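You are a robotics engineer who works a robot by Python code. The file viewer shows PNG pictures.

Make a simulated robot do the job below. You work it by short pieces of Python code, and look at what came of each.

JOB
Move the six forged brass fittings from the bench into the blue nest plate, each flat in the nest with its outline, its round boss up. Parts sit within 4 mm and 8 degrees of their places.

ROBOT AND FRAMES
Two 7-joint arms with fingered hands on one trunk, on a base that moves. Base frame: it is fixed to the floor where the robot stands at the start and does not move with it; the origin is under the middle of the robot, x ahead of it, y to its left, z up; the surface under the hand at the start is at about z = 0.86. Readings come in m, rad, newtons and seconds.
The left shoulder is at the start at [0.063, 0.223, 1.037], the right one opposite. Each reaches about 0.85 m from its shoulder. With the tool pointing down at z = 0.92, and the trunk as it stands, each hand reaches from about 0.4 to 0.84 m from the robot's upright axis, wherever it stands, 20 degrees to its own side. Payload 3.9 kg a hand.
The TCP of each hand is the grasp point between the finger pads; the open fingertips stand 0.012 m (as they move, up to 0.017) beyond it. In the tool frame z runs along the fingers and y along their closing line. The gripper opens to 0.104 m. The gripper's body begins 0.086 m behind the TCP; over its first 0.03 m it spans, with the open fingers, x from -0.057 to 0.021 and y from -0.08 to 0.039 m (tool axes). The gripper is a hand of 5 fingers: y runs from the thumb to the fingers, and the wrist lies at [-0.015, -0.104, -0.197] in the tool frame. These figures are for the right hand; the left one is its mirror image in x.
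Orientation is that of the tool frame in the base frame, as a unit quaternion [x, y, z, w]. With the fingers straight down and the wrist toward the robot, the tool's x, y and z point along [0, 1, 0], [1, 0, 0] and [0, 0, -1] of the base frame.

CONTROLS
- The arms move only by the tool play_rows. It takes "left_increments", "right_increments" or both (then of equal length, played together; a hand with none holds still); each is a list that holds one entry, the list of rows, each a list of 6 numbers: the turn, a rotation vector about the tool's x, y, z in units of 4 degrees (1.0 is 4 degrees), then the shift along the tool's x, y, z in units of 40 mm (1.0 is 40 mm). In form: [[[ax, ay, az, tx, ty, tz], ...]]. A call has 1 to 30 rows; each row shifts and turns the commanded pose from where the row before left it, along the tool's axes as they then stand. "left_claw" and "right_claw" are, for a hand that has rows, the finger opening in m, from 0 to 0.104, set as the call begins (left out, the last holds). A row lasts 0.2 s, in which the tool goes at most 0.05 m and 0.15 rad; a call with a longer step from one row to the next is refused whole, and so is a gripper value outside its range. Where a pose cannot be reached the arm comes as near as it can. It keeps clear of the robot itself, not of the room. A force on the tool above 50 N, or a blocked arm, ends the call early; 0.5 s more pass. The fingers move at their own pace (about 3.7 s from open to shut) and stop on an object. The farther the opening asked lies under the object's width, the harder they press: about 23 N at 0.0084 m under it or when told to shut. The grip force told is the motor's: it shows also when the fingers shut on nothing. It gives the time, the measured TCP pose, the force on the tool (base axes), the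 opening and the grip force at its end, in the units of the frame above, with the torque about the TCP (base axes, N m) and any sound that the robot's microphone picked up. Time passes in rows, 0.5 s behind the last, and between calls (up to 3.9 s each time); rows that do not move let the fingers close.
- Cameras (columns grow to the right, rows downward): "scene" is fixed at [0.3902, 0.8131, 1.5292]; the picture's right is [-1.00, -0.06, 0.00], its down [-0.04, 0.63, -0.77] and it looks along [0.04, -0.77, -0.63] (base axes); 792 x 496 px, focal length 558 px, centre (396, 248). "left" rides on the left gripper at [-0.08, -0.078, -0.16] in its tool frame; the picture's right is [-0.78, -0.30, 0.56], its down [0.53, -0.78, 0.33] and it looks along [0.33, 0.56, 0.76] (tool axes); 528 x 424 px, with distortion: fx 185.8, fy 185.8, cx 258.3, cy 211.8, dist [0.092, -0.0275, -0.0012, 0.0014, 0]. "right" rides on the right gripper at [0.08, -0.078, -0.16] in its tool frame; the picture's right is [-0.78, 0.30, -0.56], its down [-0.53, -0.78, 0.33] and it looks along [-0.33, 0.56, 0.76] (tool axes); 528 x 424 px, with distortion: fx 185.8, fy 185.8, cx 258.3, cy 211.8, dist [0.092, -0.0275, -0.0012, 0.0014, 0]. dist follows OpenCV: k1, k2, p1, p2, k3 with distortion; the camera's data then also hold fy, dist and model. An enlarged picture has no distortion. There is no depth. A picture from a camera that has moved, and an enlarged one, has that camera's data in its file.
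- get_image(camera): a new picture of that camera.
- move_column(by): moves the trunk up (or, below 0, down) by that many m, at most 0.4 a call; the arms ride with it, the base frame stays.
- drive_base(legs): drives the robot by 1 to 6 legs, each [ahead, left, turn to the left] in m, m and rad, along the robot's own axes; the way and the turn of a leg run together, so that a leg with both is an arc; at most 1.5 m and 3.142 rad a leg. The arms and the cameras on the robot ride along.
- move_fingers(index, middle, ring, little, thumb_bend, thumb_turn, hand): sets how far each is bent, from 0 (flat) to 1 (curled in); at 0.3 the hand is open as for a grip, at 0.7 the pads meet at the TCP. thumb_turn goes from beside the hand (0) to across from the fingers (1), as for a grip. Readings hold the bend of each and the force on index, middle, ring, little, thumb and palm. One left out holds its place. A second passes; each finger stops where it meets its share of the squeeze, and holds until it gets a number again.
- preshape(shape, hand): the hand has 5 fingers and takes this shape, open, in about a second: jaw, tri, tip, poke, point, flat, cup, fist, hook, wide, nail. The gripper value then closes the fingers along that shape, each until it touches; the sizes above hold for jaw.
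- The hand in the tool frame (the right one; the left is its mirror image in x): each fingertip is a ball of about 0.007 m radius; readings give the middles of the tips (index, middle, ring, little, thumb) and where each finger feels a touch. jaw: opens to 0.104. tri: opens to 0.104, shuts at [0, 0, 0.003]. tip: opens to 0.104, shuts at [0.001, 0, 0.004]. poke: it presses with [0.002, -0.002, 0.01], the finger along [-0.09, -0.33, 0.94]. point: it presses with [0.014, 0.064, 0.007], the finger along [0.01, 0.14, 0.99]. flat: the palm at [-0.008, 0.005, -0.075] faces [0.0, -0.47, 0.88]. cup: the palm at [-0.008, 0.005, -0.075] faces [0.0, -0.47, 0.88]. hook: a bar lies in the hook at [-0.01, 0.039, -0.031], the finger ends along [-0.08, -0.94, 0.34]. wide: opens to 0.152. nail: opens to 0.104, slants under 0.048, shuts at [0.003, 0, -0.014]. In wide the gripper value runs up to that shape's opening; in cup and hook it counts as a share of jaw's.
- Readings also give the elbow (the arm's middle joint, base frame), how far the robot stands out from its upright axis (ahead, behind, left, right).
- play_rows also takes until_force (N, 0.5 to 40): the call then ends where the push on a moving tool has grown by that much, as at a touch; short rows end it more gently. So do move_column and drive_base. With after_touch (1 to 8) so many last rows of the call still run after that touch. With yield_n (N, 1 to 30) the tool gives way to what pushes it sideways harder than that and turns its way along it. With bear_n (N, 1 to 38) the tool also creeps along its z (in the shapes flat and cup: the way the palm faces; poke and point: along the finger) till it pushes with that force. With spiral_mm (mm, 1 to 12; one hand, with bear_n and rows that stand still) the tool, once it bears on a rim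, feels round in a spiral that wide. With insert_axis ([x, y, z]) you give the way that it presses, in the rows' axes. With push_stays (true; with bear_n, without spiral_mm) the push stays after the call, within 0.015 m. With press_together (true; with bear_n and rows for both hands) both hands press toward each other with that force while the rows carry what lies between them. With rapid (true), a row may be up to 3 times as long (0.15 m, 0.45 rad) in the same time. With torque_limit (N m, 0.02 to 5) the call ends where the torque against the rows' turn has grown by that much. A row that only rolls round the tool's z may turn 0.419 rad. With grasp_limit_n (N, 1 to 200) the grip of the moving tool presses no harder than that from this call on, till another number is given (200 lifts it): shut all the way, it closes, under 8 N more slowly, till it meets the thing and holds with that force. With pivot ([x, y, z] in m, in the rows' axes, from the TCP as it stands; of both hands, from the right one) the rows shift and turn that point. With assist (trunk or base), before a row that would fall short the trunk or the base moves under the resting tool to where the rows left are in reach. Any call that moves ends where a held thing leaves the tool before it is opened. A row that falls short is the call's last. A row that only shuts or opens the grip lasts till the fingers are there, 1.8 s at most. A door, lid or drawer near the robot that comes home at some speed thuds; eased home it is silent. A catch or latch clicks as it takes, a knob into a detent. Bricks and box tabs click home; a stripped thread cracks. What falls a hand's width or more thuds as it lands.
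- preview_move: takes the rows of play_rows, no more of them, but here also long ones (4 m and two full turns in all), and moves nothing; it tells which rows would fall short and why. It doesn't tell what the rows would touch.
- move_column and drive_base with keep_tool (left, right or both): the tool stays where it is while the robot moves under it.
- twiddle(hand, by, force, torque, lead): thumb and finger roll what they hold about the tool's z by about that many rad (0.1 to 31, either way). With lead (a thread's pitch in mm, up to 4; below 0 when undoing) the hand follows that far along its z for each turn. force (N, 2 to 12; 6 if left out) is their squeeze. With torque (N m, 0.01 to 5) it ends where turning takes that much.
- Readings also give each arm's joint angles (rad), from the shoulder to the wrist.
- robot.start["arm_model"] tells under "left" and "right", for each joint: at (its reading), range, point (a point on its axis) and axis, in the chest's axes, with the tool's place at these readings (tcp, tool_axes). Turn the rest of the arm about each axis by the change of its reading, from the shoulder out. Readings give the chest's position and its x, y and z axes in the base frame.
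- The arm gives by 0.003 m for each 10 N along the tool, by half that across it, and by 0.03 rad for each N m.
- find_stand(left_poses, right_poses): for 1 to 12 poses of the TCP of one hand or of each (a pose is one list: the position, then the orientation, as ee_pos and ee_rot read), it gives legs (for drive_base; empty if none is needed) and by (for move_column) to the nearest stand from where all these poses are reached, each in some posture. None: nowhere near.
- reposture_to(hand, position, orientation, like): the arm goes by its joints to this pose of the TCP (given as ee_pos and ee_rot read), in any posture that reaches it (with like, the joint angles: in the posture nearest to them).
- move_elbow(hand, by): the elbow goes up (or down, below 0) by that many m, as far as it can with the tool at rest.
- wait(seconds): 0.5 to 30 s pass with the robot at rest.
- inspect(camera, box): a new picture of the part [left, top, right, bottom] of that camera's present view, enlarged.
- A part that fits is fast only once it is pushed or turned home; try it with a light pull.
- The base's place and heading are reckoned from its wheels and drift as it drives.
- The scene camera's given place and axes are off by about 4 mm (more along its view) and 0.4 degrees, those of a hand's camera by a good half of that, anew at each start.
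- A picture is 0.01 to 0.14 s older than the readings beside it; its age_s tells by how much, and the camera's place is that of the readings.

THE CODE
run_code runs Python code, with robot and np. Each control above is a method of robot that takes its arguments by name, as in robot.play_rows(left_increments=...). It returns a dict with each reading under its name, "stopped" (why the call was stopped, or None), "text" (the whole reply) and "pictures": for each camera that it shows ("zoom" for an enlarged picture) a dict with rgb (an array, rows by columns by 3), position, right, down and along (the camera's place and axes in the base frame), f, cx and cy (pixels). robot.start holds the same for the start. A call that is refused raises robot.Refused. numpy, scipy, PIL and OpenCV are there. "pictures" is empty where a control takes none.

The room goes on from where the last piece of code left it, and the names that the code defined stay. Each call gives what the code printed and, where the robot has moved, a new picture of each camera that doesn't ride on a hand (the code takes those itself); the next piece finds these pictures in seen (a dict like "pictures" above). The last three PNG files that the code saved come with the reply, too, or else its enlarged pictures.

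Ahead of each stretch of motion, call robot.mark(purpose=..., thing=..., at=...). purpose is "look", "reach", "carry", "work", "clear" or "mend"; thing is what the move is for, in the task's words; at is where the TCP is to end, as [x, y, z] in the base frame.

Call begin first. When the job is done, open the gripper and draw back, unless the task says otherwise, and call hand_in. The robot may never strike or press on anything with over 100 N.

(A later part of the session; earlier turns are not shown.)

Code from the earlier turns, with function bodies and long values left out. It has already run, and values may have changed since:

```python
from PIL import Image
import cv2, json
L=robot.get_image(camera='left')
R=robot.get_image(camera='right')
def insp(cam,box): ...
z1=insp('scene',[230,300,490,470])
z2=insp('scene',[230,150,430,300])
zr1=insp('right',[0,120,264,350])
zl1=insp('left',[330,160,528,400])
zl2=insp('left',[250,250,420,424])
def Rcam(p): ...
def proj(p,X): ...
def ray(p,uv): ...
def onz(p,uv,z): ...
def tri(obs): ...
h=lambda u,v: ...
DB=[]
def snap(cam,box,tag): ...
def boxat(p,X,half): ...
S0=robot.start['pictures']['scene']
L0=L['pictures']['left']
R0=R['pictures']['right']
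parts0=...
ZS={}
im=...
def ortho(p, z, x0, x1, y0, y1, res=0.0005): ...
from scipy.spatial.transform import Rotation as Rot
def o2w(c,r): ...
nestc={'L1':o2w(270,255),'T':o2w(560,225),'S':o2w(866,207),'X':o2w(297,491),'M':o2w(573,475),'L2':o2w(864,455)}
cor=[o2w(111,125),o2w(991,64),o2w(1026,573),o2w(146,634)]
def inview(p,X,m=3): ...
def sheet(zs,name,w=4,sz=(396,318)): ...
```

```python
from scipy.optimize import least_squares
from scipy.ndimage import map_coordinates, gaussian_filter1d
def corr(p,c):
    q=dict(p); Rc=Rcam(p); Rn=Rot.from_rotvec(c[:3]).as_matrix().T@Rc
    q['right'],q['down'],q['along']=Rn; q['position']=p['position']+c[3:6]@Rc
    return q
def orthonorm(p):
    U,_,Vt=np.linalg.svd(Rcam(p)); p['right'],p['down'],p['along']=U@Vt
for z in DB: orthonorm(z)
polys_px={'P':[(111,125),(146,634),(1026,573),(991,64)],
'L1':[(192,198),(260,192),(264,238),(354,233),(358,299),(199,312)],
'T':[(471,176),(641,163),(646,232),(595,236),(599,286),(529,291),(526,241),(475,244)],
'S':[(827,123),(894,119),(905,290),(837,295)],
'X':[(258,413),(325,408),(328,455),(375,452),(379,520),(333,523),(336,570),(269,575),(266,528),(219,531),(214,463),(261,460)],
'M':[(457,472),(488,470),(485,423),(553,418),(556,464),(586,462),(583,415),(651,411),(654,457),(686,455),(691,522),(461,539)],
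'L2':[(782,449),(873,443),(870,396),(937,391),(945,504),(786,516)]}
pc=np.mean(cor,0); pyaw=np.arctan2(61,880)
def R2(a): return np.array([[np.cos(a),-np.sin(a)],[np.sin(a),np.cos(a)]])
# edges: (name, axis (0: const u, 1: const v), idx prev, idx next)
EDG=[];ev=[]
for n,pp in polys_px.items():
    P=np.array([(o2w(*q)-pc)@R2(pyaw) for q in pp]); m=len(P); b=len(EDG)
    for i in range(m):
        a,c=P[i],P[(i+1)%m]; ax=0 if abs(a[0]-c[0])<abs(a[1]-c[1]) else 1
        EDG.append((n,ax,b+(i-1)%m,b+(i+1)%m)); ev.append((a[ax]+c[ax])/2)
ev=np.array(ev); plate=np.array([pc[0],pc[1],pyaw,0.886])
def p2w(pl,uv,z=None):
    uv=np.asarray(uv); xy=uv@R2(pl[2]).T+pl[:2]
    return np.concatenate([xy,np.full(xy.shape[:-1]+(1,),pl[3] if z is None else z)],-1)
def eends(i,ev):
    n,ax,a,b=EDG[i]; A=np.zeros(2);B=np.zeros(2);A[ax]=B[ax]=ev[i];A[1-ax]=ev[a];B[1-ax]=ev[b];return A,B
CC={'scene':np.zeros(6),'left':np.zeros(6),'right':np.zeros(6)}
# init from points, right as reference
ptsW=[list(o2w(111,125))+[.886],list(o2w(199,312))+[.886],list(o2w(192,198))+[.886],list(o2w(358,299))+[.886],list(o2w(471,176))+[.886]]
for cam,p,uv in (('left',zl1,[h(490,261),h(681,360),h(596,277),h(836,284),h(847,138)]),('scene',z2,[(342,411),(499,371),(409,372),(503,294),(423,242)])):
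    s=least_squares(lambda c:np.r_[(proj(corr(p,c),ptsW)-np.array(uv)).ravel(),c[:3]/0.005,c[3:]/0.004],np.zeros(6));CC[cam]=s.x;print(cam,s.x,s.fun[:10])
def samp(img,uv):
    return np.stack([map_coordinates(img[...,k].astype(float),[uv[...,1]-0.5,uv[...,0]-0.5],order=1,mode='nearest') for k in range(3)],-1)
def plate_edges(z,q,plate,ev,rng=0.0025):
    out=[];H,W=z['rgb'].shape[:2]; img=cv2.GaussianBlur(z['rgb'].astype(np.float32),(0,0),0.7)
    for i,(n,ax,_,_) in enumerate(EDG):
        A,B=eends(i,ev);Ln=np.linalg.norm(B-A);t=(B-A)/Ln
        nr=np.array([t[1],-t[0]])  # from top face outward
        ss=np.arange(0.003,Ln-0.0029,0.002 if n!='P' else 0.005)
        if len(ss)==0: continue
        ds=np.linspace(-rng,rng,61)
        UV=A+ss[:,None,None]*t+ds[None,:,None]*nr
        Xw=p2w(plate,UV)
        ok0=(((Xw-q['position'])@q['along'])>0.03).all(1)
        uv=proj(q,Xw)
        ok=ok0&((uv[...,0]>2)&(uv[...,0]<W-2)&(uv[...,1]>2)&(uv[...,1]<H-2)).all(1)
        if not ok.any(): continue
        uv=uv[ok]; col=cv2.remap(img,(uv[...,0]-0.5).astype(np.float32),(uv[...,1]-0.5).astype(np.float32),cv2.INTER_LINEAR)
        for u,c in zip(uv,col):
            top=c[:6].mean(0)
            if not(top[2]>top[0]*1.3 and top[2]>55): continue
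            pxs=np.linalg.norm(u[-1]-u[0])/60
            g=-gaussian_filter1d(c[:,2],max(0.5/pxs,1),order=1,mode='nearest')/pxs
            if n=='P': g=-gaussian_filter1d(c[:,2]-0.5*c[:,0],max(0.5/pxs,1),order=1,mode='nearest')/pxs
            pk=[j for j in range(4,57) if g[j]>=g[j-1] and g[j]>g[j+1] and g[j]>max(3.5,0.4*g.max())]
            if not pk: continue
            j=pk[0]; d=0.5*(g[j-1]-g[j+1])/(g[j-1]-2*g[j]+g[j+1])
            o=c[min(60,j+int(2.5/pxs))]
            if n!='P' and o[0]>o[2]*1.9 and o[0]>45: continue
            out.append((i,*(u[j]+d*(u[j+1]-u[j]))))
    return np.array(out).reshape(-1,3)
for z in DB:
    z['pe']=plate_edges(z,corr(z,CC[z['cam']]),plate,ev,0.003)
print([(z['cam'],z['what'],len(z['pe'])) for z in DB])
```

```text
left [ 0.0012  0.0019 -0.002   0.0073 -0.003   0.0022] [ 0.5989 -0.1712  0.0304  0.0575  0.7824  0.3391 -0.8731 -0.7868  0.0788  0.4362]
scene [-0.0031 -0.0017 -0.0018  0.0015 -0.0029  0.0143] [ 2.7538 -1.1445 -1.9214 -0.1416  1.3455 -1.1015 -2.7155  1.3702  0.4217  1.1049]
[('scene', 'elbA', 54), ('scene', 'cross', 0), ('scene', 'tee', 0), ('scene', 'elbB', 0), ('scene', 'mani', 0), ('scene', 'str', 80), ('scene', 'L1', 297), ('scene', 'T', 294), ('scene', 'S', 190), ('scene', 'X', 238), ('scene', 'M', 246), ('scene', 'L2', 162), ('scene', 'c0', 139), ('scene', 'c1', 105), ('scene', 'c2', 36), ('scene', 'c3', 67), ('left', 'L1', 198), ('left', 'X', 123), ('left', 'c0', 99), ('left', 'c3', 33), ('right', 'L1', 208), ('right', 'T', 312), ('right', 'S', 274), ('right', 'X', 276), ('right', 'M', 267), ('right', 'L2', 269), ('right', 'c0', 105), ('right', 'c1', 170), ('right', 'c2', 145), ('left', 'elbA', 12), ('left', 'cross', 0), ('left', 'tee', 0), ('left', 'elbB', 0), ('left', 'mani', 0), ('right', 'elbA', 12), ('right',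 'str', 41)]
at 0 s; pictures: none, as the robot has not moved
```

```python
import time
SH=dict(r=0.0105,Rn=0.0125,ln=0.012,ch=0.0018,rs=0.011,rb=0.0065,hb=0.020,
 str_a=0.032,tee_a=0.032,tee_b=0.032,cross_a=0.031,cross_b=0.031,mani_a=0.044,mani_s=0.0195,mani_b=0.031,elbA_a=0.048,elbA_b=0.031,elbB_a=0.048,elbB_b=0.031)
def legs(k,S):
    if k=='str': return [((0,0),(1,0),S['str_a']),((0,0),(-1,0),S['str_a'])]
    if k=='tee': return [((0,0),(1,0),S['tee_a']),((0,0),(-1,0),S['tee_a']),((0,0),(0,1),S['tee_b'])]
    if k=='cross': return [((0,0),(1,0),S['cross_a']),((0,0),(-1,0),S['cross_a']),((0,0),(0,1),S['cross_b']),((0,0),(0,-1),S['cross_b'])]
    if k=='mani': return [((0,0),(1,0),S['mani_a']),((0,0),(-1,0),S['mani_a']),((S['mani_s'],0),(0,1),S['mani_b']),((-S['mani_s'],0),(0,1),S['mani_b'])]
    if k=='elbA': return [((0,0),(1,0),S['elbA_a']),((0,0),(0,-1),S['elbA_b'])]
    if k=='elbB': return [((0,0),(1,0),S['elbB_a']),((0,0),(0,1),S['elbB_b'])]
a8=np.arange(8)*np.pi/4; a24=np.arange(24)*np.pi/12; EZ=np.array([0,0,1.])
ii=np.arange(300)+0.5; ph=np.arccos(1-2*ii/300); th=np.pi*(1+5**.5)*ii; SPH=np.stack([np.cos(th)*np.sin(ph),np.sin(th)*np.sin(ph),np.cos(ph)],-1)
def pieces(k,S):
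    out=[];cs=set()
    for o,d,Ln in legs(k,S):
        cs.add(o); o=np.array([*o,0.]);d=np.array([*d,0.]);s=np.cross(EZ,d)
        ring=lambda a,r,t:o+d*t+r*(np.cos(a)[:,None]*s+np.sin(a)[:,None]*EZ)
        out.append(np.vstack([ring(a24,S['r'],0),ring(a24,S['r'],Ln-0.005)]))
        out.append(np.vstack([ring(a8,S['Rn'],Ln-S['ln']),ring(a8,S['Rn'],Ln-S['ch']),ring(a8,S['Rn']-S['ch'],Ln)]))
    for o in sorted(cs): out.append(np.array([*o,0.])+S['rs']*SPH)
    c=np.stack([np.cos(a24),np.sin(a24),0*a24],-1)
    out.append(np.vstack([c*S['rb'],c*S['rb']+EZ*(S['hb']-0.0007),c*(S['rb']-0.0007)+EZ*S['hb']]))
    return out
def poseR(ps):
    return Rot.from_euler('z',ps[3]).as_matrix() if len(ps)==4 else Rot.from_euler('ZYX',[ps[3],ps[5],ps[4]]).as_matrix()
def hulls(q,pcs,Rm,t):
    return [cv2.convexHull(proj(q,P@Rm.T+t).astype(np.float32),returnPoints=False)[:,0] for P in pcs]
def sdist(q,pcs,Rm,t,pts):
    best=np.full(len(pts),1e9)
    for P in pcs:
        uv=proj(q,P@Rm.T+t); hv=uv[cv2.convexHull(uv.astype(np.float32),returnPoints=False)[:,0]]
        e=np.roll(hv,-1,0)-hv; ln=np.linalg.norm(e,axis=1); m=ln>1e-3; e=e[m]/ln[m,None]; hv=hv[m]
        n=np.stack([e[:,1],-e[:,0]],-1)
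        if (hv.mean(0)-hv[0])@n[0]>0: n=-n
        best=np.minimum(best,(pts@n.T-(hv*n).sum(1)).max(1))
    return best
def brassmask(rgb):
    f=cv2.GaussianBlur(rgb.astype(np.float32),(0,0),0.8); r,g,b=f[...,0],f[...,1],f[...,2]
    return (r>g*1.10)&(r-b>0.55*r)&(r>38)
def part_pts(z,q,k,Rm,t,step=4,grow=0.006):
    m=brassmask(z['rgb']).astype(np.uint8); m=cv2.morphologyEx(m,cv2.MORPH_CLOSE,np.ones((3,3),np.uint8))
    cs,_=cv2.findContours(m,cv2.RETR_EXTERNAL,cv2.CHAIN_APPROX_NONE); H,W=m.shape
    cs=[c[:,0] for c in cs if cv2.contourArea(c)>150]
    if not cs: return np.zeros((0,2))
    out=[];f=cv2.GaussianBlur(z['rgb'].astype(np.float32),(0,0),0.8)
    for c in cs:
        c=gaussian_filter1d(c.astype(float),1.5,axis=0,mode='wrap')+0.5
        tg=np.roll(c,-2,0)-np.roll(c,2,0); tg/=np.linalg.norm(tg,axis=1,keepdims=True)+1e-9
        n=np.stack([-tg[:,1],tg[:,0]],-1); c=c[::step];n=n[::step]
        out.append(c+0.4*n)
    P=np.vstack(out); P=P[(P[:,0]>4)&(P[:,0]<W-4)&(P[:,1]>4)&(P[:,1]<H-4)]
    sc=q['f']/((t-q['position'])@q['along'])
    return P[np.abs(sdist(q,pieces(k,SH),Rm,t,P))<grow*sc]
def overlay(z,q,k,Rm,t,pts=None,S=None):
    im=z['rgb'].copy() if isinstance(z,dict) else z
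    m=np.zeros((im.shape[0]*2,im.shape[1]*2),np.uint8)
    for P in pieces(k,S or SH):
        uv=proj(q,P@Rm.T+t); hv=cv2.convexHull(uv.astype(np.float32))
        cv2.polylines(im,[np.round((hv-0.5)*8).astype(np.int32)],True,(255,0,255),1,cv2.LINE_AA,3)
    if pts is not None:
        for p in pts: cv2.circle(im,(int(p[0]),int(p[1])),1,(0,255,255),-1)
    return im
def ang(z,a,b,zz=0.875):
    d=onz(z,b,zz)-onz(z,a,zz); return np.arctan2(d[1],d[0])
PP={'elbA':[0.6395,0.096,0.877,ang(z2,(218,402),(178,355))],'cross':[0.486,0.2476,0.878,ang(z1,(345,152),(412,82))],
'tee':[0.5708,0.371,0.877,ang(z1,(230,303),(105,323))],'elbB':[0.4663,0.4135,0.877,ang(z1,(379,412),(417,325))],
'mani':[0.3529,0.3136,0.877,ang(z1,(568,270),(705,200))],'str':[0.6819,-0.2062,0.877,ang(z2,(295,75),(218,103))]}
PP={k:np.array(v) for k,v in PP.items()}
ims=[]
for z in DB:
    k=z['what']
    if k in PP:
        ps=PP[k].copy();pcs=pieces(k,SH)
        for it in range(2):
            pts=part_pts(z,z,k,poseR(ps),ps[:3],grow=0.012 if it==0 else 0.002)
            s=least_squares(lambda x:sdist(z,pcs,poseR([0,0,0,x[2]]),np.array([x[0],x[1],ps[2]]),pts),ps[[0,1,3]],loss='soft_l1',f_scale=2,x_scale=[.001,.001,.03],diff_step=None)
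            ps[[0,1,3]]=s.x
        z['pp']={k:pts}; print(z['cam'],k,ps,np.degrees(ps[3]),len(pts))
        ims.append(overlay(z,z,k,poseR(ps),ps[:3],pts))
sheet(ims[:6],'a.png',w=3,sz=(594,372)); sheet(ims[6:],'b.png',w=4,sz=(440,354))
```

```text
scene elbA [ 0.6397  0.0941  0.877  -0.7797] -44.671159094090015 124
scene cross [ 0.4873  0.2462  0.878  -2.0437] -117.09311161997431 175
scene tee [0.5728 0.3707 0.877  0.2411] 13.815264064668082 179
scene elbB [ 0.4692  0.4138  0.877  -1.9154] -109.74469532908955 155
scene mani [ 0.3529  0.3129  0.877  -2.5254] -144.69601465691846 177
scene str [ 0.6871 -0.2122  0.877   0.7123] 40.80937827221799 99
left elbA [ 0.6395  0.0991  0.877  -0.8759] -50.182746249858425 112
left cross [ 0.4855  0.2488  0.878  -2.0666] -118.40514412083148 215
left tee [0.5702 0.3705 0.877  0.2509] 14.372775632589114 69
left elbB [ 0.4651  0.413   0.877  -1.8438] -105.64167995379493 134
left mani [ 0.3522  0.3143  0.877  -2.507 ] -143.63824187884728 234
right elbA [ 0.6365  0.0916  0.877  -0.8072] -46.248188237766314 174
right str [ 0.6828 -0.2048  0.877   0.719 ] 41.1969112498476 95
at 0 s; pictures: a.png, b.png
```

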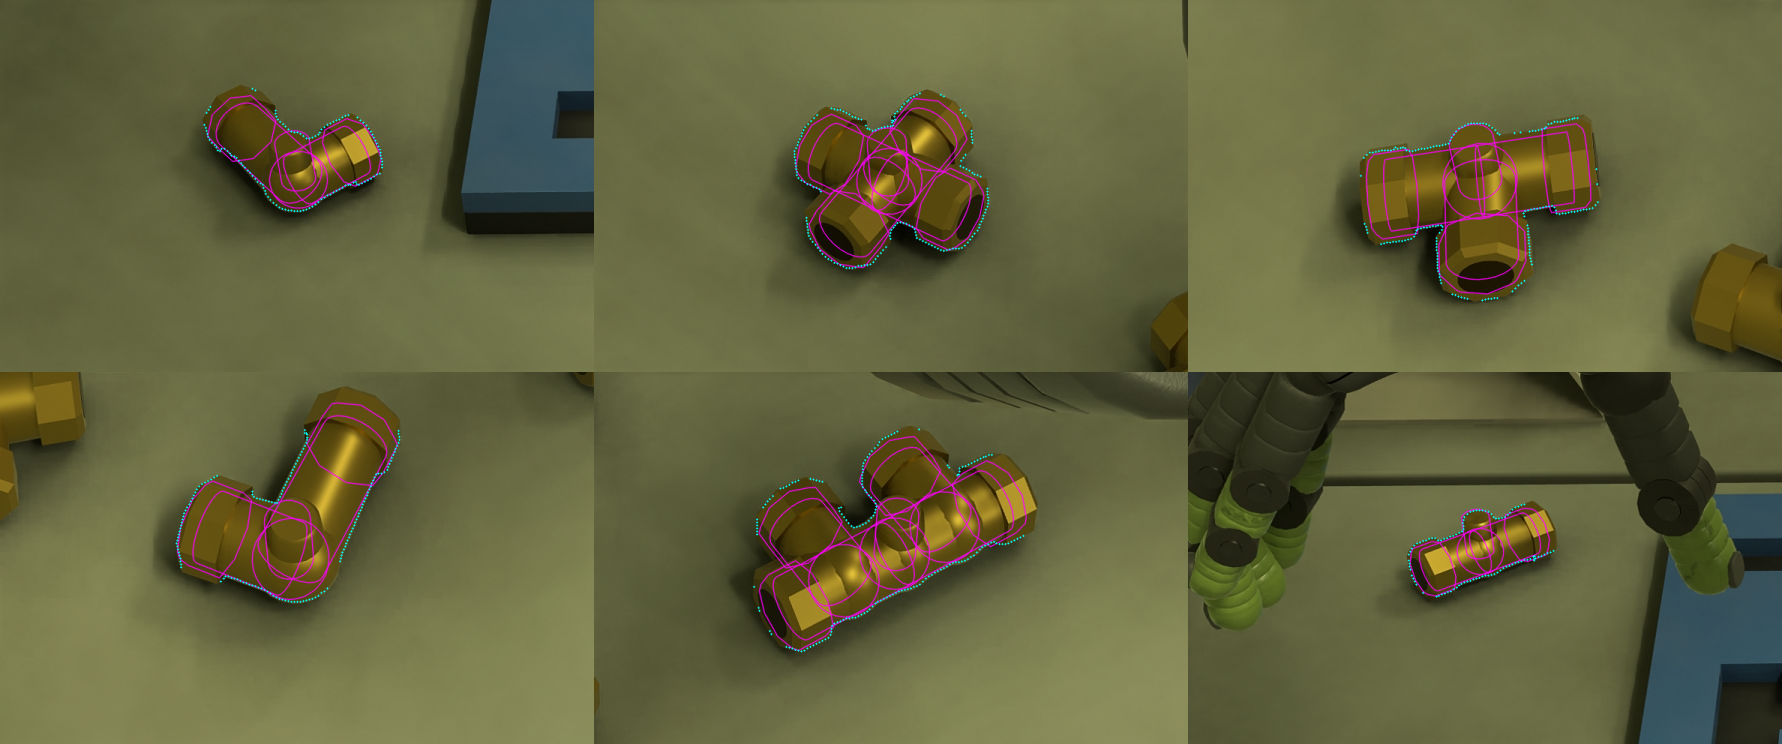

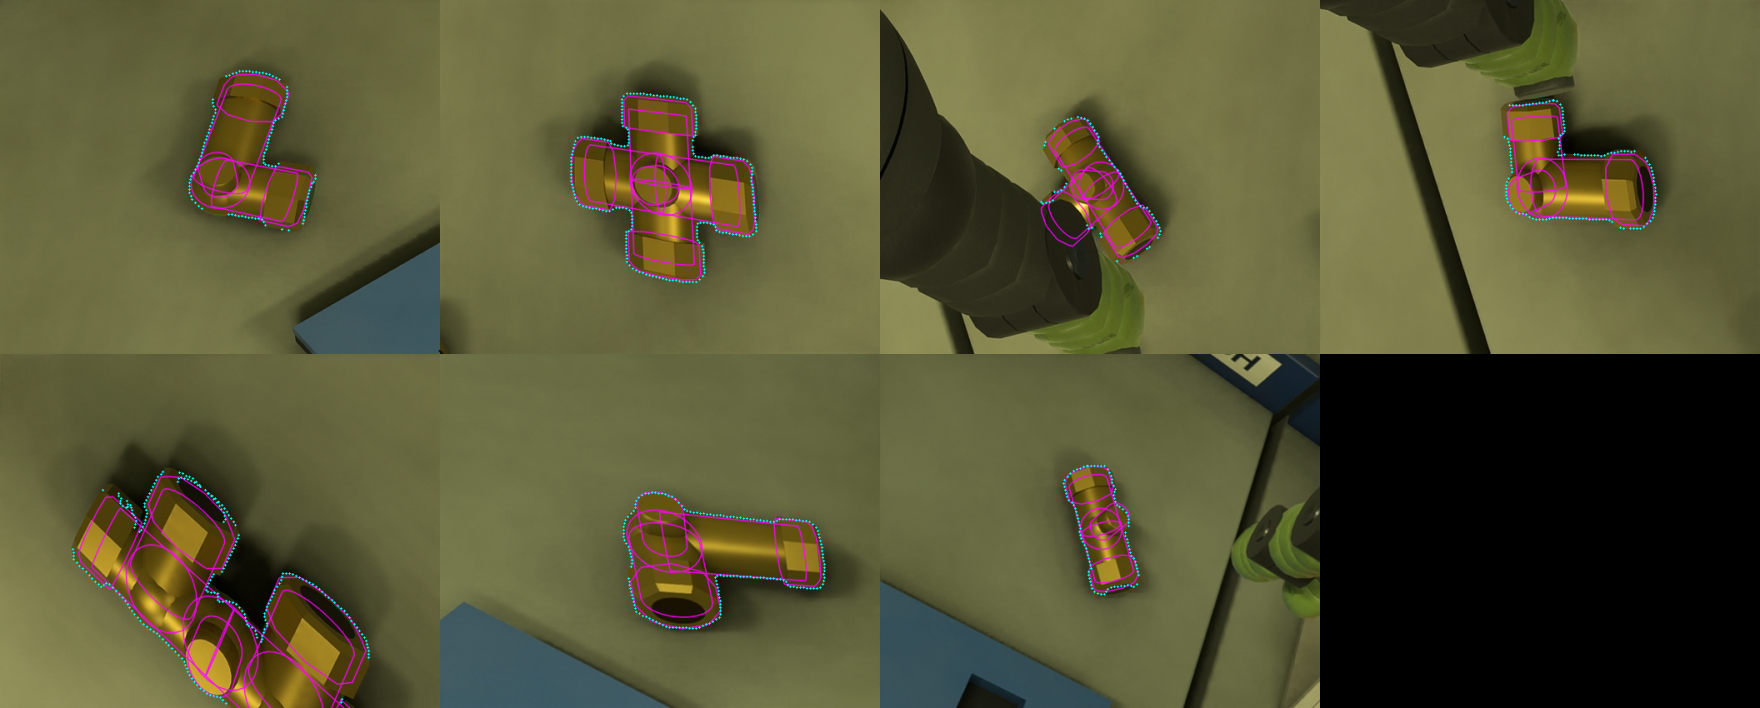

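```python
from scipy.sparse import lil_matrix
SHK=list(SH.keys())
ST={'cc_scene':CC['scene'].copy(),'cc_left':CC['left'].copy(),'cc_right':CC['right'].copy(),'plate':plate.copy(),'ev':ev.copy(),'sh':np.array([SH[k] for k in SHK]),'zax':np.array([0.877])}
for k in PP: ST['p_'+k]=PP[k][[0,1,3]].copy()
ev0=ev.copy(); sh0=ST['sh'].copy()
EAX=np.array([e[1] for e in EDG])
def camq(z,S):
    q=corr(z,S['cc_'+z['cam']]); key='n_%s_%s'%(z['cam'],z['tag'])
    if key in S: q=corr(q,S[key])
    return q
def blocks():
    B=[]
    for z in DB:
        ck=['cc_'+z['cam']]; key='n_%s_%s'%(z['cam'],z['tag'])
        if z['cam']!='scene':
            ST.setdefault(key,np.zeros(6)); ck.append(key)
        if len(z.get('pe',[]))>5:
            def f(S,z=z):
                q=camq(z,S);pe=z['pe'];i=pe[:,0].astype(int);pl=S['plate']
                def g(uv):
                    X=onz(q,uv,pl[3]);u=(X[:,:2]-pl[:2])@R2(pl[2]);return u[np.arange(len(i)),EAX[i]]
                u=g(pe[:,1:]); sc=np.hypot(g(pe[:,1:]+[1,0])-u,g(pe[:,1:]+[0,1])-u)
                return (u-S['ev'][i])/sc
            B.append((f,ck+['plate','ev'],True,0.5,(z['cam'],z['tag'],'plate')))
        for k,pts in z.get('pp',{}).items():
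            if len(pts)<10: continue
            def f(S,z=z,k=k,pts=pts):
                q=camq(z,S);p=S['p_'+k]
                return sdist(q,pieces(k,dict(zip(SHK,S['sh']))),poseR([0,0,0,p[2]]),np.array([p[0],p[1],S['zax'][0]]),pts)
            B.append((f,ck+['p_'+k,'sh','zax'],True,0.25,(z['cam'],z['tag'],k)))
    sg={'cc_scene':np.r_[[0.0045]*3,0.003,0.003,0.005],'cc_left':np.r_[[0.0026]*3,[0.0018]*3],'cc_right':np.r_[[0.0026]*3,[0.0018]*3]}
    for k in ST:
        if k.startswith('n_'): sg[k]=np.r_[[0.0008]*3,[0.0003]*3]
    for k,s in sg.items(): B.append((lambda S,k=k,s=s:S[k]/s,[k],False,1,k))
    B.append((lambda S:(S['ev']-ev0)/0.005,['ev'],False,1,'ev')); B.append((lambda S:(S['sh']-sh0)/0.004,['sh'],False,1,'sh'))
    return B+EXTRA
EXTRA=[]
def BA(iters=5,fixed=(),verbose=True):
    global COV,OFF
    B=blocks(); keys=[k for k in ST if k not in fixed]; OFF={};n=0
    for k in keys: OFF[k]=n;n+=len(ST[k])
    for it in range(iters):
        Hh=np.eye(n)*1e-3;g=np.zeros(n);rep=[]
        for f,ks,rob,w,name in B:
            r=f(ST); W=w*w/(1+(r/1.0)**2) if rob else np.ones(len(r))*w*w
            J=[];idx=[]
            for k in ks:
                if k in fixed: continue
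                for j in range(len(ST[k])):
                    S=dict(ST);S[k]=ST[k].copy();S[k][j]+=1e-5;J.append((f(S)-r)/1e-5);idx.append(OFF[k]+j)
            if rob: rep.append((name,round(float(np.median(np.abs(r))),2)))
            if not J: continue
            J=np.array(J);Hh[np.ix_(idx,idx)]+=(J*W)@J.T;g[idx]+=(J*W)@r
        dx=-np.linalg.solve(Hh,g)
        for k in keys: ST[k]=ST[k]+dx[OFF[k]:OFF[k]+len(ST[k])]
    COV=np.linalg.inv(Hh); SH.update(dict(zip(SHK,ST['sh'])))
    if verbose: print('last step',np.abs(dx).max(),rep)
def sd(k): return np.sqrt(np.diag(COV))[OFF[k]:OFF[k]+len(ST[k])]
def ppose(k): p=ST['p_'+k]; return poseR([0,0,0,p[2]]),np.array([p[0],p[1],ST['zax'][0]])
def reextract(zs,rng=0.0015,grow=0.0015):
    for z in zs:
        q=camq(z,ST); z['pe']=plate_edges(z,q,ST['plate'],ST['ev'],rng)
        for k in z.get('pp',{}): z['pp'][k]=part_pts(z,q,k,*ppose(k),grow=grow)
t=time.time();BA(8,verbose=False);reextract(DB,0.002,0.003);BA(8,verbose=False);reextract(DB,0.002,0.001);BA(6);print(time.time()-t)
for k in ST:
    if k not in('ev','sh'): print(k,ST[k],sd(k))
print({k:round(v*1000,1) for k,v in SH.items()})
for n in polys_px: print(n,[(('u','v')[e[1]],round(ST['ev'][i]*1000,1)) for i,e in enumerate(EDG) if e[0]==n])
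```

```text
last step 0.00010925214647869106 [(('scene', 't0', 'plate'), 0.09), (('scene', 't0', 'elbA'), 0.99), (('scene', 't0', 'cross'), 1.13), (('scene', 't0', 'tee'), 0.85), (('scene', 't0', 'elbB'), 0.67), (('scene', 't0', 'mani'), 1.04), (('scene', 't0', 'plate'), 0.08), (('scene', 't0', 'str'), 0.45), (('scene', 't0', 'plate'), 0.11), (('scene', 't0', 'plate'), 0.11), (('scene', 't0', 'plate'), 0.1), (('scene', 't0', 'plate'), 0.11), (('scene', 't0', 'plate'), 0.12), (('scene', 't0', 'plate'), 0.11), (('scene', 't0', 'plate'), 0.11), (('scene', 't0', 'plate'), 0.11), (('scene', 't0', 'plate'), 0.11), (('scene', 't0', 'plate'), 0.14), (('left', 't0', 'plate'), 0.09), (('left', 't0', 'plate'), 0.08), (('left', 't0', 'plate'), 0.06), (('left', 't0', 'plate'), 0.07), (('right', 't0', 'plate'), 0.09), (('right', 't0', 'plate'), 0.07), (('right', 't0', 'plate'), 0.07), (('right', 't0', 'plate'), 0.08), (('right', 't0', 'plate'), 0.06), (('right', 't0', 'plate'), 0.06), (('right', 't0', 'plate'), 0.08), (('right', 't0', 'plate'), 0.08), (('right', 't0', 'plate'), 0.05), (('left', 't0', 'plate'), 0.1), (('left', 't0', 'elbA'), 0.52), (('left', 't0', 'cross'), 0.64), (('left', 't0', 'tee'), 0.72), (('left', 't0', 'elbB'), 0.53), (('left', 't0', 'mani'), 0.99), (('right', 't0', 'plate'), 0.07), (('right', 't0', 'elbA'), 0.5), (('right', 't0', 'plate'), 0.11), (('right', 't0', 'str'), 0.59)]
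13.020823955535889
cc_scene [-0.0018 -0.0043  0.0027  0.0025  0.0043  0.0096] [0.0006 0.0013 0.0012 0.0016 0.0016 0.0032]
cc_left [-0.0002 -0.0011 -0.0003  0.0017 -0.0017  0.0019] [0.0016 0.0017 0.0016 0.0013 0.0012 0.0012]
cc_right [-0.0008 -0.0014  0.0023  0.0003 -0.0016 -0.004 ] [0.0016 0.0014 0.0015 0.0014 0.0014 0.0013]
plate [ 0.4805 -0.0733  0.067   0.8832] [0.0016 0.0017 0.0016 0.0021]
zax [0.8742] [0.0021]
p_elbA [ 0.6404  0.0979 -0.8264] [0.0015 0.0012 0.0074]
p_cross [ 0.4878  0.2474 -2.0669] [0.0013 0.0013 0.0049]
p_tee [0.5724 0.3713 0.2543] [0.0014 0.0016 0.0059]
p_elbB [ 0.4682  0.4136 -1.8576] [0.0013 0.0018 0.0064]
p_mani [ 0.3542  0.3138 -2.5399] [0.0013 0.0015 0.0041]
p_str [ 0.6852 -0.205   0.7184] [0.0018 0.0019 0.0133]
n_left_t0 [-0.     -0.0001 -0.      0.     -0.      0.0001] [0.0008 0.0008 0.0008 0.0003 0.0003 0.0003]
n_right_t0 [-0.0001 -0.0001  0.0002  0.     -0.     -0.0001] [0.0008 0.0008 0.0008 0.0003 0.0003 0.0003]
{'r': np.float64(11.4), 'Rn': np.float64(13.7), 'ln': np.float64(12.7), 'ch': np.float64(1.8), 'rs': np.float64(12.6), 'rb': np.float64(7.4), 'hb': np.float64(18.0), 'str_a': np.float64(33.6), 'tee_a': np.float64(33.6), 'tee_b': np.float64(33.8), 'cross_a': np.float64(31.5), 'cross_b': np.float64(31.8), 'mani_a': np.float64(45.8), 'mani_s': np.float64(20.0), 'mani_b': np.float64(31.8), 'elbA_a': np.float64(49.9), 'elbA_b': np.float64(31.5), 'elbB_a': np.float64(49.9), 'elbB_b': np.float64(31.8)}
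P [('v', np.float64(179.3)), ('u', np.float64(-104.9)), ('v', np.float64(-179.8)), ('u', np.float64(104.6))]
L1 [('u', np.float64(72.8)), ('v', np.float64(120.1)), ('u', np.float64(53.8)), ('v', np.float64(83.2)), ('u', np.float64(25.4)), ('v', np.float64(148.5))]
T [('u', np.float64(73.8)), ('v', np.float64(-35.4)), ('u', np.float64(45.4)), ('v', np.float64(-14.5)), ('u', np.float64(24.5)), ('v', np.float64(13.8)), ('u', np.float64(45.4)), ('v', np.float64(34.7))]
S [('u', np.float64(84.6)), ('v', np.float64(-139.1)), ('u', np.float64(14.5)), ('v', np.float64(-110.8))]
X [('u', np.float64(-17.1)), ('v', np.float64(100.1)), ('u', np.float64(-36.0)), ('v', np.float64(81.1)), ('u', np.float64(-64.2)), ('v', np.float64(100.0)), ('u', np.float64(-83.1)), ('v', np.float64(128.5)), ('u', np.float64(-64.4)), ('v', np.float64(147.5)), ('u', np.float64(-36.0)), ('v', np.float64(128.5))]
M [('u', np.float64(-46.0)), ('v', np.float64(35.7)), ('u', np.float64(-27.0)), ('v', np.float64(7.4)), ('u', np.float64(-46.0)), ('v', np.float64(-4.2)), ('u', np.float64(-27.0)), ('v', np.float64(-32.4)), ('u', np.float64(-46.0)), ('v', np.float64(-45.3)), ('u', np.float64(-74.2)), ('v', np.float64(48.6))]
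L2 [('u', np.float64(-46.0)), ('v', np.float64(-120.8)), ('u', np.float64(-27.0)), ('v', np.float64(-149.0)), ('u', np.float64(-74.1)), ('v', np.float64(-83.9))]
at 0 s; pictures: none, as the robot has not moved
```

```python
ims=[overlay(z,camq(z,ST),k,*ppose(k))[60:440,190:600] for z in DB[:6] for k in z['pp']]
sheet(ims,'a.png',w=3,sz=(574,532))
def Rtool(psi):
    c,s=np.cos(psi),np.sin(psi); return np.array([[-s,c,0],[c,s,0],[0,0,-1.]]).T
cur={hn:(np.array(robot.start[hn+'_ee_pos']),Rot.from_quat(robot.start[hn+'_ee_rot']).as_matrix()) for hn in('left','right')}
def rows_from(poses,p0,R0_):
    rows=[]
    for p,Rm in poses:
        rows.append([float(v) for v in np.r_[Rot.from_matrix(R0_.T@Rm).as_rotvec()/np.radians(4),R0_.T@(p-p0)/0.04]]);p0,R0_=p,Rm
    return rows
def prev(hn,wps):
    poses=[(np.array(p,float),Rtool(np.radians(a))) for p,a in wps]
    return robot.preview_move(**{hn+'_increments':[rows_from(poses,*cur[hn])]})
def nestpose(k):
    e=lambda n:[ST['ev'][i] for i,x in enumerate(EDG) if x[0]==n]
    if k=='tee': v=e('T'); u=((v[0]+(v[2]+v[6])/2)/2,(v[1]+v[3]+v[5]+v[7])/4); a=90
    if k=='cross': v=e('X'); u=(np.mean(v[0::2]),np.mean(v[1::2])); a=-90
    if k=='mani': v=e('M'); u=((v[0]+v[6+0]*0+v[10])/2,(v[1]+v[3]+v[5]+v[7]+v[9]+v[11])/6); a=-90
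    if k=='elbB': v=e('L1'); u=((v[2]+v[4])/2,(v[1]+v[5])/2); a=-90
    if k=='elbA': v=e('L2'); u=((v[0]+v[4])/2,(v[1]+v[3])/2); a=90
    if k=='str': v=e('S'); u=((v[0]+v[2])/2,(v[1]+v[3])/2); a=0
    return p2w(ST['plate'],u),np.radians(a)+ST['plate'][2]
for k in PP: print(k,nestpose(k))
r=prev('left',[([0.57,0.38,0.95],-75),([0.57,0.38,0.885],-75)]);print(r)
```

```text
elbA (array([ 0.4296, -0.2119,  0.8832]), np.float64(1.6377694094886712))
cross (array([0.4228, 0.0373, 0.8832]), np.float64(-1.503823244101122))
tee (array([ 0.54  , -0.0697,  0.8832]), np.float64(1.6377694094886712))
elbB (array([0.5111, 0.0633, 0.8832]), np.float64(-1.503823244101122))
mani (array([ 0.4205, -0.0757,  0.8832]), np.float64(-1.503823244101122))
str (array([ 0.5383, -0.1947,  0.8832]), np.float64(0.06697308269377472))
{'stopped': None, 'text': 'every row is in reach\nleft fingertips at the last pose, as now bent (base frame): [[0.579, 0.323, 0.883], [0.596, 0.326, 0.882], [0.613, 0.329, 0.886], [0.626, 0.336, 0.905], [0.555, 0.437, 0.884]]', 'every row is in reach': '', 'left fingertips at the last pose, as now bent (base frame)': [[0.579, 0.323, 0.883], [0.596, 0.326, 0.882], [0.613, 0.329, 0.886], [0.626, 0.336, 0.905], [0.555, 0.437, 0.884]], 'pictures': {}}
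at 0 s; pictures: scene, a.png
```

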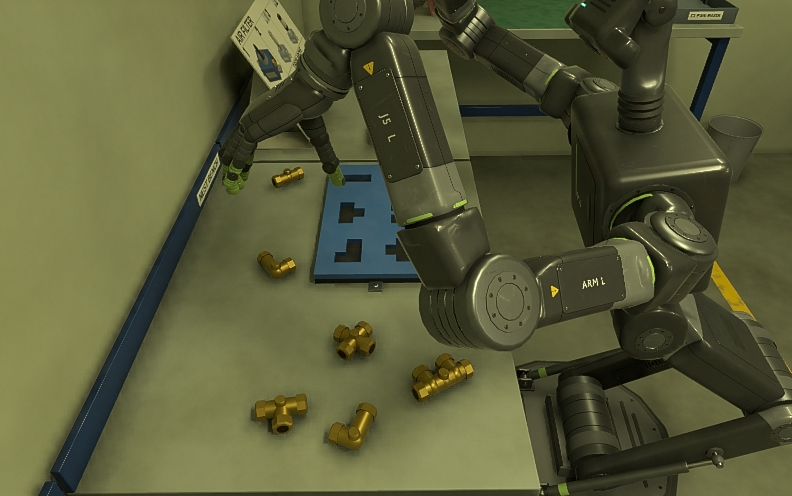

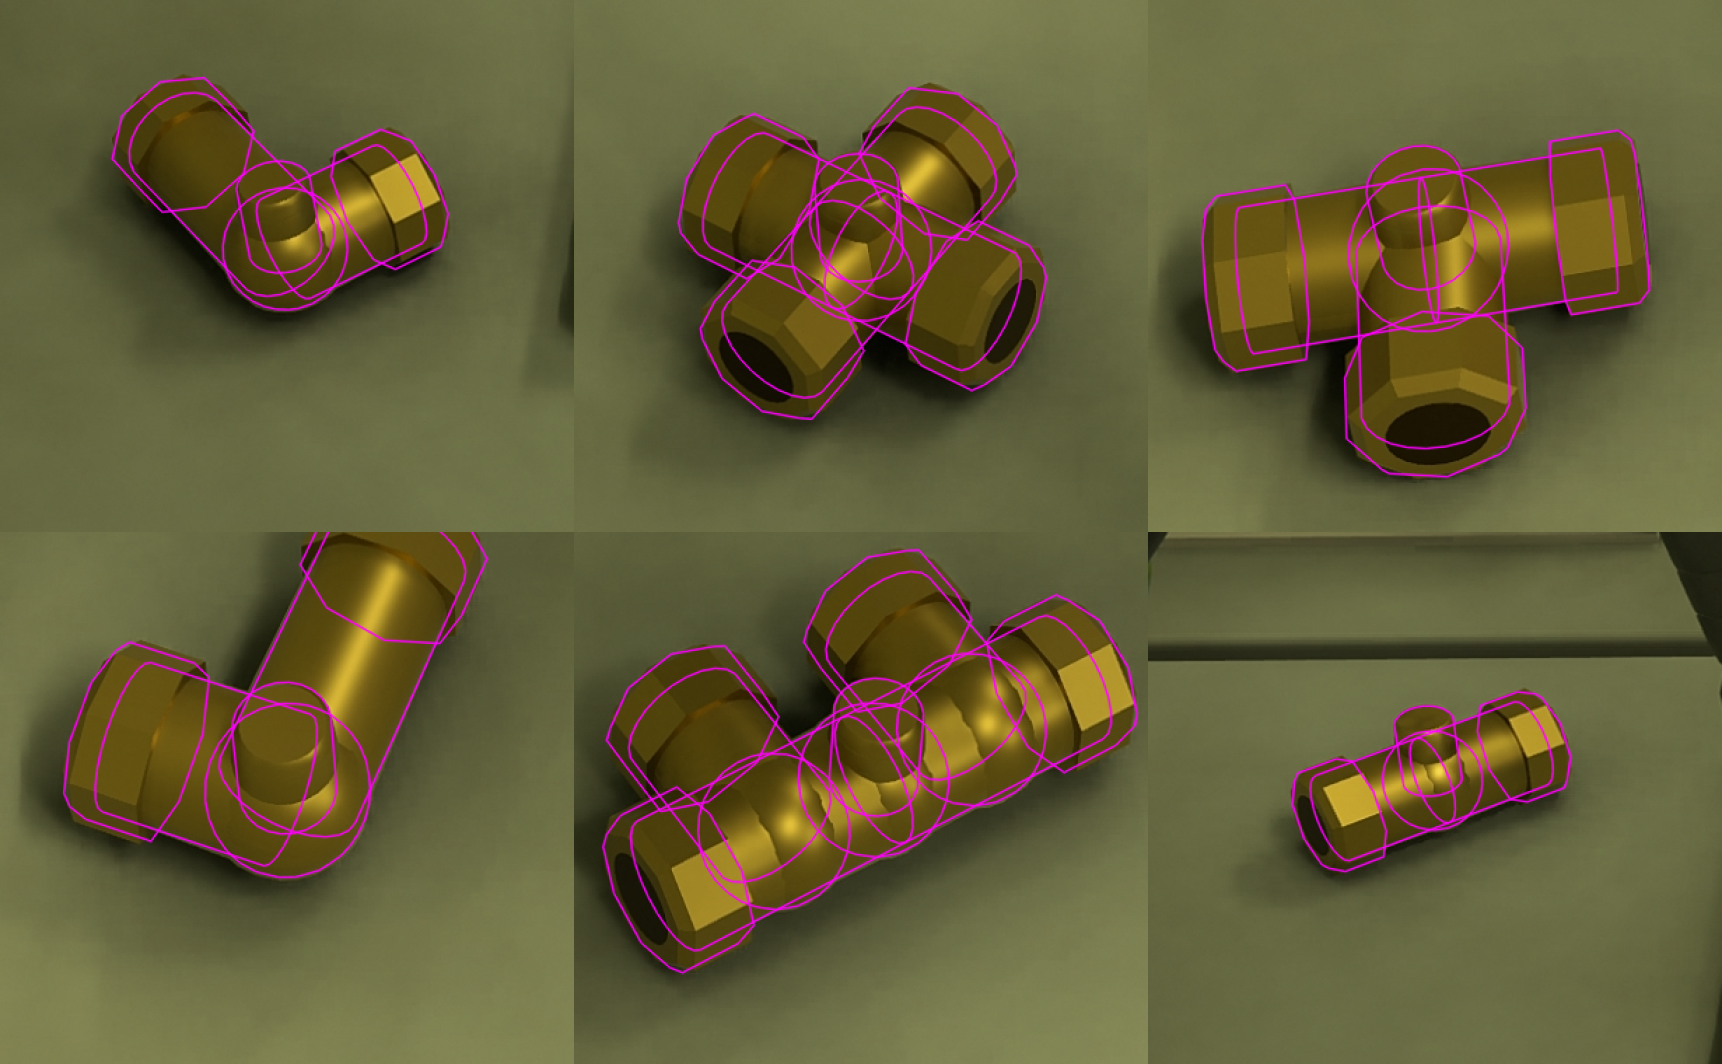

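```python
a8=np.arange(8)*np.pi/4+np.pi/8
BA(6,verbose=False);reextract(DB,0.002,0.001);BA(6,verbose=False)
for f,ks,rob,w,name in blocks():
    if rob and name[2]!='plate': print(name,np.median(np.abs(f(ST))).round(2))
for k in ST:
    if k not in('ev','sh'): print(k,ST[k],sd(k))
print({k:float(round(v*1000,1)) for k,v in SH.items()})
for hn,ks in (('left',['tee','cross','mani','elbB','elbA']),('right',['elbA','str','mani'])):
    for k in ks:
        for w,P in (('pick',[*ST['p_'+k][:2],0.885]),('nest',[*nestpose(k)[0][:2],0.90])):
            s=''
            for a in range(-165,180,15):
                mid=(np.array(P)+cur[hn][0])/2
                r=prev(hn,[(mid,a/2),([P[0],P[1],P[2]+0.06],a),(P,a)])
                s+=' %d'%a if 'every row is in reach' in r['text'] else ''
            print(hn,k,w,s)
```

```text
('scene', 't0', 'elbA') 0.35
('scene', 't0', 'cross') 0.33
('scene', 't0', 'tee') 0.54
('scene', 't0', 'elbB') 0.4
('scene', 't0', 'mani') 0.35
('scene', 't0', 'str') 0.45
('left', 't0', 'elbA') 0.31
('left', 't0', 'cross') 0.47
('left', 't0', 'tee') 0.43
('left', 't0', 'elbB') 0.41
('left', 't0', 'mani') 0.68
('right', 't0', 'elbA') 0.36
('right', 't0', 'str') 0.45
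cc_scene [-0.0019 -0.0043  0.0027  0.0027  0.0042  0.0096] [0.0006 0.0013 0.0011 0.0016 0.0017 0.0032]
cc_left [-0.0005 -0.0011  0.0001  0.0018 -0.0019  0.0019] [0.0015 0.0016 0.0016 0.0013 0.0013 0.0012]
cc_right [-0.0009 -0.0015  0.0023  0.0003 -0.0016 -0.004 ] [0.0016 0.0014 0.0015 0.0014 0.0014 0.0013]
plate [ 0.4804 -0.0733  0.067   0.8832] [0.0016 0.0017 0.0016 0.0021]
zax [0.8742] [0.0021]
p_elbA [ 0.6403  0.0978 -0.826 ] [0.0015 0.0013 0.0063]
p_cross [ 0.4875  0.2472 -2.0698] [0.0012 0.0014 0.0042]
p_tee [0.5722 0.3713 0.2545] [0.0014 0.0017 0.0049]
p_elbB [ 0.468   0.4135 -1.8521] [0.0013 0.0018 0.0053]
p_mani [ 0.354   0.3138 -2.5424] [0.0013 0.0015 0.0033]
p_str [ 0.6851 -0.2049  0.7165] [0.0018 0.0019 0.0133]
n_left_t0 [-0.     -0.0001  0.      0.0001 -0.0001  0.0001] [0.0008 0.0008 0.0008 0.0003 0.0003 0.0003]
n_right_t0 [-0.0001 -0.0001  0.0002  0.     -0.     -0.0001] [0.0008 0.0008 0.0008 0.0003 0.0003 0.0003]
{'r': 11.4, 'Rn': 13.9, 'ln': 12.8, 'ch': 2.1, 'rs': 12.6, 'rb': 7.5, 'hb': 17.9, 'str_a': 33.6, 'tee_a': 33.7, 'tee_b': 34.0, 'cross_a': 31.8, 'cross_b': 31.8, 'mani_a': 45.8, 'mani_s': 20.0, 'mani_b': 31.8, 'elbA_a': 49.9, 'elbA_b': 31.6, 'elbB_a': 49.8, 'elbB_b': 31.9}
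left tee pick  -120 -105 -90 -75 -60 -45 -30 -15 0 15 30 45 60 75 90 105 120 135
left tee nest  -135 -120 -105 -90 -75 -60 -45 -30 -15 0 15 30 45 60
left cross pick  -165 -150 -135 -120 -105 -90 -75 -60 -45 -30 -15 0 15 30 45 60 75 90 105 120 135
left cross nest  -165 -150 -135 -120 -105 -90 -75 -60 -45 -30 -15 0 15 30 45 60 75 90 105 120
left mani pick  -165 -150 -135 -120 -105 -90 -75 -60 -45 -30 -15 75 90 105
left mani nest  -165 -150 -135 -120 -105 -90 -75 -60 -45 -30 -15 0 15 30 45 60
left elbB pick  -165 -150 -135 -120 -105 -90 -75 -60 -45 -30 -15 0 15 30 45 60 75 90 105 120 135 150
left elbB nest  -165 -150 -135 -120 -105 -90 -75 -60 -45 -30 -15 0 15 30 45 60 75 90 105 120 135
left elbA pick  -105 -90 -75 -60 -45 -30 -15 0 15 30 45 60 75 90
left elbA nest  -120 -105 -90 -75 -60 -45 -30 -15 0
right elbA pick  -30 -15 0 15 30 45
right elbA nest  -165 -150 -135 -120 -105 -90 -75 -60 -45 -30 -15 0 15 30 45
right str pick  -90 -75 -60 -45 -30 -15 0 15
right str nest  -165 -150 -135 -120 -105 -90 -75 -60 -45 -30 -15 0 15 30
right mani pick  60 75
right mani nest  -165 -150 -135 -120 -105 -90 -75 -60 -45 -30 -15 0 15 30 45 60
at 0 s; pictures: scene
```

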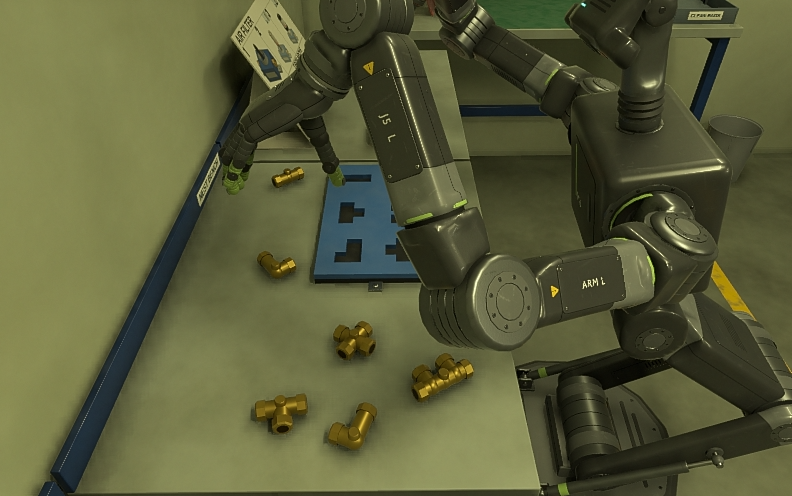

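```python
AM=robot.start['arm_model']
def fk(hn,q,chest,allp=False):
    m=AM[hn];Rm=np.eye(3);t=np.zeros(3);pts=[];axs=[]
    for a,p,ax,qq in zip(m['at'],m['point'],m['axis'],q):
        p=np.array(p);ax=np.array(ax);ax=ax/np.linalg.norm(ax)
        pts.append(Rm@p+t);axs.append(Rm@ax)
        Rj=cv2.Rodrigues(ax*(qq-a))[0]; t=t+Rm@(p-Rj@p); Rm=Rm@Rj
    C=np.array(chest['chest axes']).T;c=np.array(chest['chest position'])
    P=c+C@(Rm@np.array(m['tcp'])+t);Rt=C@Rm@np.array(m['tool_axes']).T
    if allp: return P,Rt,np.array(pts)@C.T+c,np.array(axs)@C.T
    return P,Rt
for hn in('left','right'):
    o=fk(hn,robot.start[hn+'_joint angles'],robot.start,True);print(o[0],'\n',o[1],'\n',o[2])
def pq(p,a): return [float(v) for v in list(p)+list(Rot.from_matrix(Rtool(np.radians(a))).as_quat())]
pa=ST['p_elbA'];d=np.array([np.cos(pa[2]),np.sin(pa[2])]);nA,aA=nestpose('elbA');dn=np.array([np.cos(aA),np.sin(aA)])
gp=[*(pa[:2]+0.03*d),0.886];gn=[*(nA[:2]+0.03*dn),0.9]
print('a',robot.find_stand(left_poses=[pq(gp,-137.3),pq(gn,3.84)])['text'])
print('b',robot.find_stand(right_poses=[pq(gp,42.7),pq(gn,183.84)])['text'])
print('b2',robot.find_stand(right_poses=[pq(gp,-47.3),pq(gn,93.84)])['text'])
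print('b3',robot.find_stand(right_poses=[pq(gp,132.7),pq(gn,-86.16)])['text'])
print('b4',robot.find_stand(left_poses=[pq(gp,132.7),pq(gn,-86.16)])['text'])
print('b5',robot.find_stand(left_poses=[pq(gp,42.7),pq(gn,183.84)])['text'])
print(prev('left',[([0.6,0.15,1.0],-70),(gp,-137.3)])['text'])
print(prev('left',[([0.5,0,1.0],0),(gn,3.84)])['text'])
print(prev('left',[([0.5,0,1.0],20),(gn,48.84)])['text'])
print(prev('right',[([0.5,-0.2,1.0],45),(gn,93.84)])['text'])
print(prev('right',[([0.6,0,1.0],-20),(gp,-47)])['text'])
```

```text
[0.5503 0.2473 1.162 ] 
 [[-0.0009  1.      0.002 ]
 [ 1.      0.001   0.0004]
 [ 0.0004  0.002  -1.    ]] 
 [[0.0641 0.1535 1.0377]
 [0.0641 0.223  1.0377]
 [0.1416 0.2801 1.0569]
 [0.3274 0.4019 1.1175]
 [0.3755 0.3661 1.196 ]
 [0.4455 0.2622 1.359 ]
 [0.4787 0.2622 1.3152]]
[ 0.4786 -0.1921  1.1209] 
 [[ 0.0005  1.      0.001 ]
 [ 1.     -0.0004  0.0004]
 [ 0.0004  0.001  -1.    ]] 
 [[ 0.0641 -0.1536  1.0377]
 [ 0.0641 -0.2231  1.0377]
 [ 0.135  -0.288   1.0583]
 [ 0.3075 -0.4271  1.1203]
 [ 0.3395 -0.3634  1.1888]
 [ 0.374  -0.2072  1.318 ]
 [ 0.4071 -0.2072  1.2742]]
a legs: [[0.075, 0.0, 0.0], [0.0, 0.0, -0.524]]
by: 0.0
b legs: [[0.075, 0.0, 0.0]]
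by: 0.0
b2 legs: [[0.075, 0.15, 0.0]]
by: 0.0
b3 legs: [[0.0, 0.0, 1.047]]
by: -0.1
b4 legs: [[0.075, -0.075, 0.0], [0.0, 0.0, -0.524]]
by: 0.0
b5 legs: [[0.075, -0.075, 0.0], [0.0, 0.0, -0.262]]
by: 0.0
left hand would fall short: row 2 (row 2: the arm is stretched; short by 0.059 m and 0.454 rad; no clear posture reaches the last pose from here; it does with the base 0.1 m ahead and 0.0 to the left and the trunk moved by -0.15; it does with the tool turned by [-0.017, -0.524, 0.0] rad about the base axes; with assist the robot looks for a place from which the rows are in reach)
left fingertips at the last pose, as now bent (base frame): [[0.614, 0.041, 0.884], [0.625, 0.028, 0.883], [0.636, 0.015, 0.887], [0.648, 0.006, 0.906], [0.704, 0.116, 0.885]]
every row is in reach
left fingertips at the last pose, as now bent (base frame): [[0.486, -0.184, 0.897], [0.486, -0.167, 0.896], [0.486, -0.15, 0.9], [0.482, -0.135, 0.919], [0.369, -0.186, 0.898]]
left hand would fall short: row 2 (row 2: the arm would meet the robot's body; short by 0.033 m and 0.07 rad; no clear posture reaches the last pose from here; it does with the base 0.0 m ahead and -0.1 to the left; it does with the tool turned by [-0.175, -0.192, 0.0] rad about the base axes; with assist the robot looks for a place from which the rows are in reach)
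left fingertips at the last pose, as now bent (base frame): [[0.47, -0.142, 0.897], [0.458, -0.13, 0.896], [0.446, -0.118, 0.9], [0.433, -0.111, 0.919], [0.389, -0.226, 0.898]]
right hand would fall short: row 2 (row 2: joint 7 at its end (1 is at the shoulder); short by 0.125 m and 0.855 rad; another posture of the arm reaches the last pose; with assist the robot looks for a place from which the rows are in reach)
right fingertips at the last pose, as now bent (base frame): [[0.416, -0.125, 0.897], [0.433, -0.122, 0.896], [0.45, -0.121, 0.9], [0.465, -0.122, 0.919], [0.43, -0.241, 0.898]]
right hand would fall short: row 2 (row 2: joint 2 at its end (1 is at the shoulder); short by 0.007 m and 0.017 rad; no clear posture reaches the last pose from here; it does with the base 0.1 m ahead and 0.0 to the left; it does with the tool turned by [0.175, -0.192, 0.0] rad about the base axes; with assist the robot looks for a place from which the rows are in reach)
right fingertips at the last pose, as now bent (base frame): [[0.703, 0.037, 0.884], [0.692, 0.025, 0.883], [0.679, 0.013, 0.887], [0.667, 0.005, 0.906], [0.619, 0.119, 0.885]]
at 0 s; pictures: scene
```

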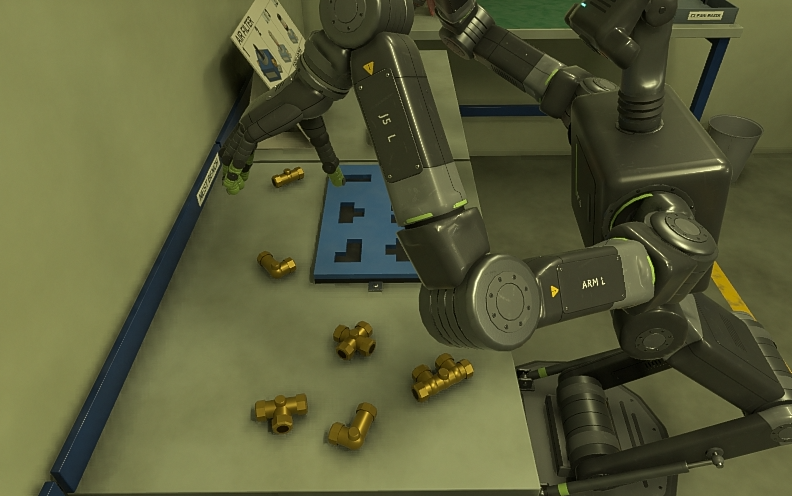

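```python
print(prev('right',[([0.6,0.0,1.0],30),([gp[0],gp[1],0.95],42.7),(gp,42.7),([gp[0],gp[1],0.95],42.7),([0.58,-0.03,0.97],-30),([0.5,-0.12,0.97],-110),([gn[0],gn[1],0.95],-176.16),(gn,-176.16)])['text'])
z=DB[6];q=camq(z,ST)
def vprof(z,q,uv):
    zs=np.arange(0.889,0.855,-0.0001);X=np.array([p2w(ST['plate'],np.array(uv)+[du,0],zz) for zz in zs for du in (-.003,-.001,0,.001,.003)]).reshape(-1,5,3)
    c=samp(z['rgb'],proj(q,X)).mean(1);g=np.linalg.norm(gaussian_filter1d(c,2,axis=0,order=1),axis=1)
    return [(round(zs[j],4),round(g[j],2)) for j in range(1,len(g)-1) if g[j]>g[j-1] and g[j]>g[j+1] and g[j]>0.6]
print(vprof(z,q,[0.06,ST['ev'][0]]));print(vprof(z,q,[0.04,0.0832]))
s3=insp('scene',[210,0,400,170]);r3=insp('right',[240,130,460,380])
Image.fromarray(s3['rgb']).save('a.png');Image.fromarray(r3['rgb']).resize((1056,850)).save('b.png')
```

```text
every row is in reach
right fingertips at the last pose, as now bent (base frame): [[0.369, -0.192, 0.897], [0.367, -0.175, 0.896], [0.365, -0.158, 0.9], [0.366, -0.143, 0.919], [0.485, -0.178, 0.898]]
[(np.float64(0.8831), np.float64(8.27)), (np.float64(0.873), np.float64(5.98)), (np.float64(0.8628), np.float64(0.84)), (np.float64(0.8618), np.float64(9.65)), (np.float64(0.8597), np.float64(1.76))]
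[(np.float64(0.8841), np.float64(0.72)), (np.float64(0.8832), np.float64(12.05)), (np.float64(0.8823), np.float64(0.95)), (np.float64(0.8799), np.float64(0.79)), (np.float64(0.8733), np.float64(1.82))]
at 0 s; pictures: scene, a.png, b.png
```

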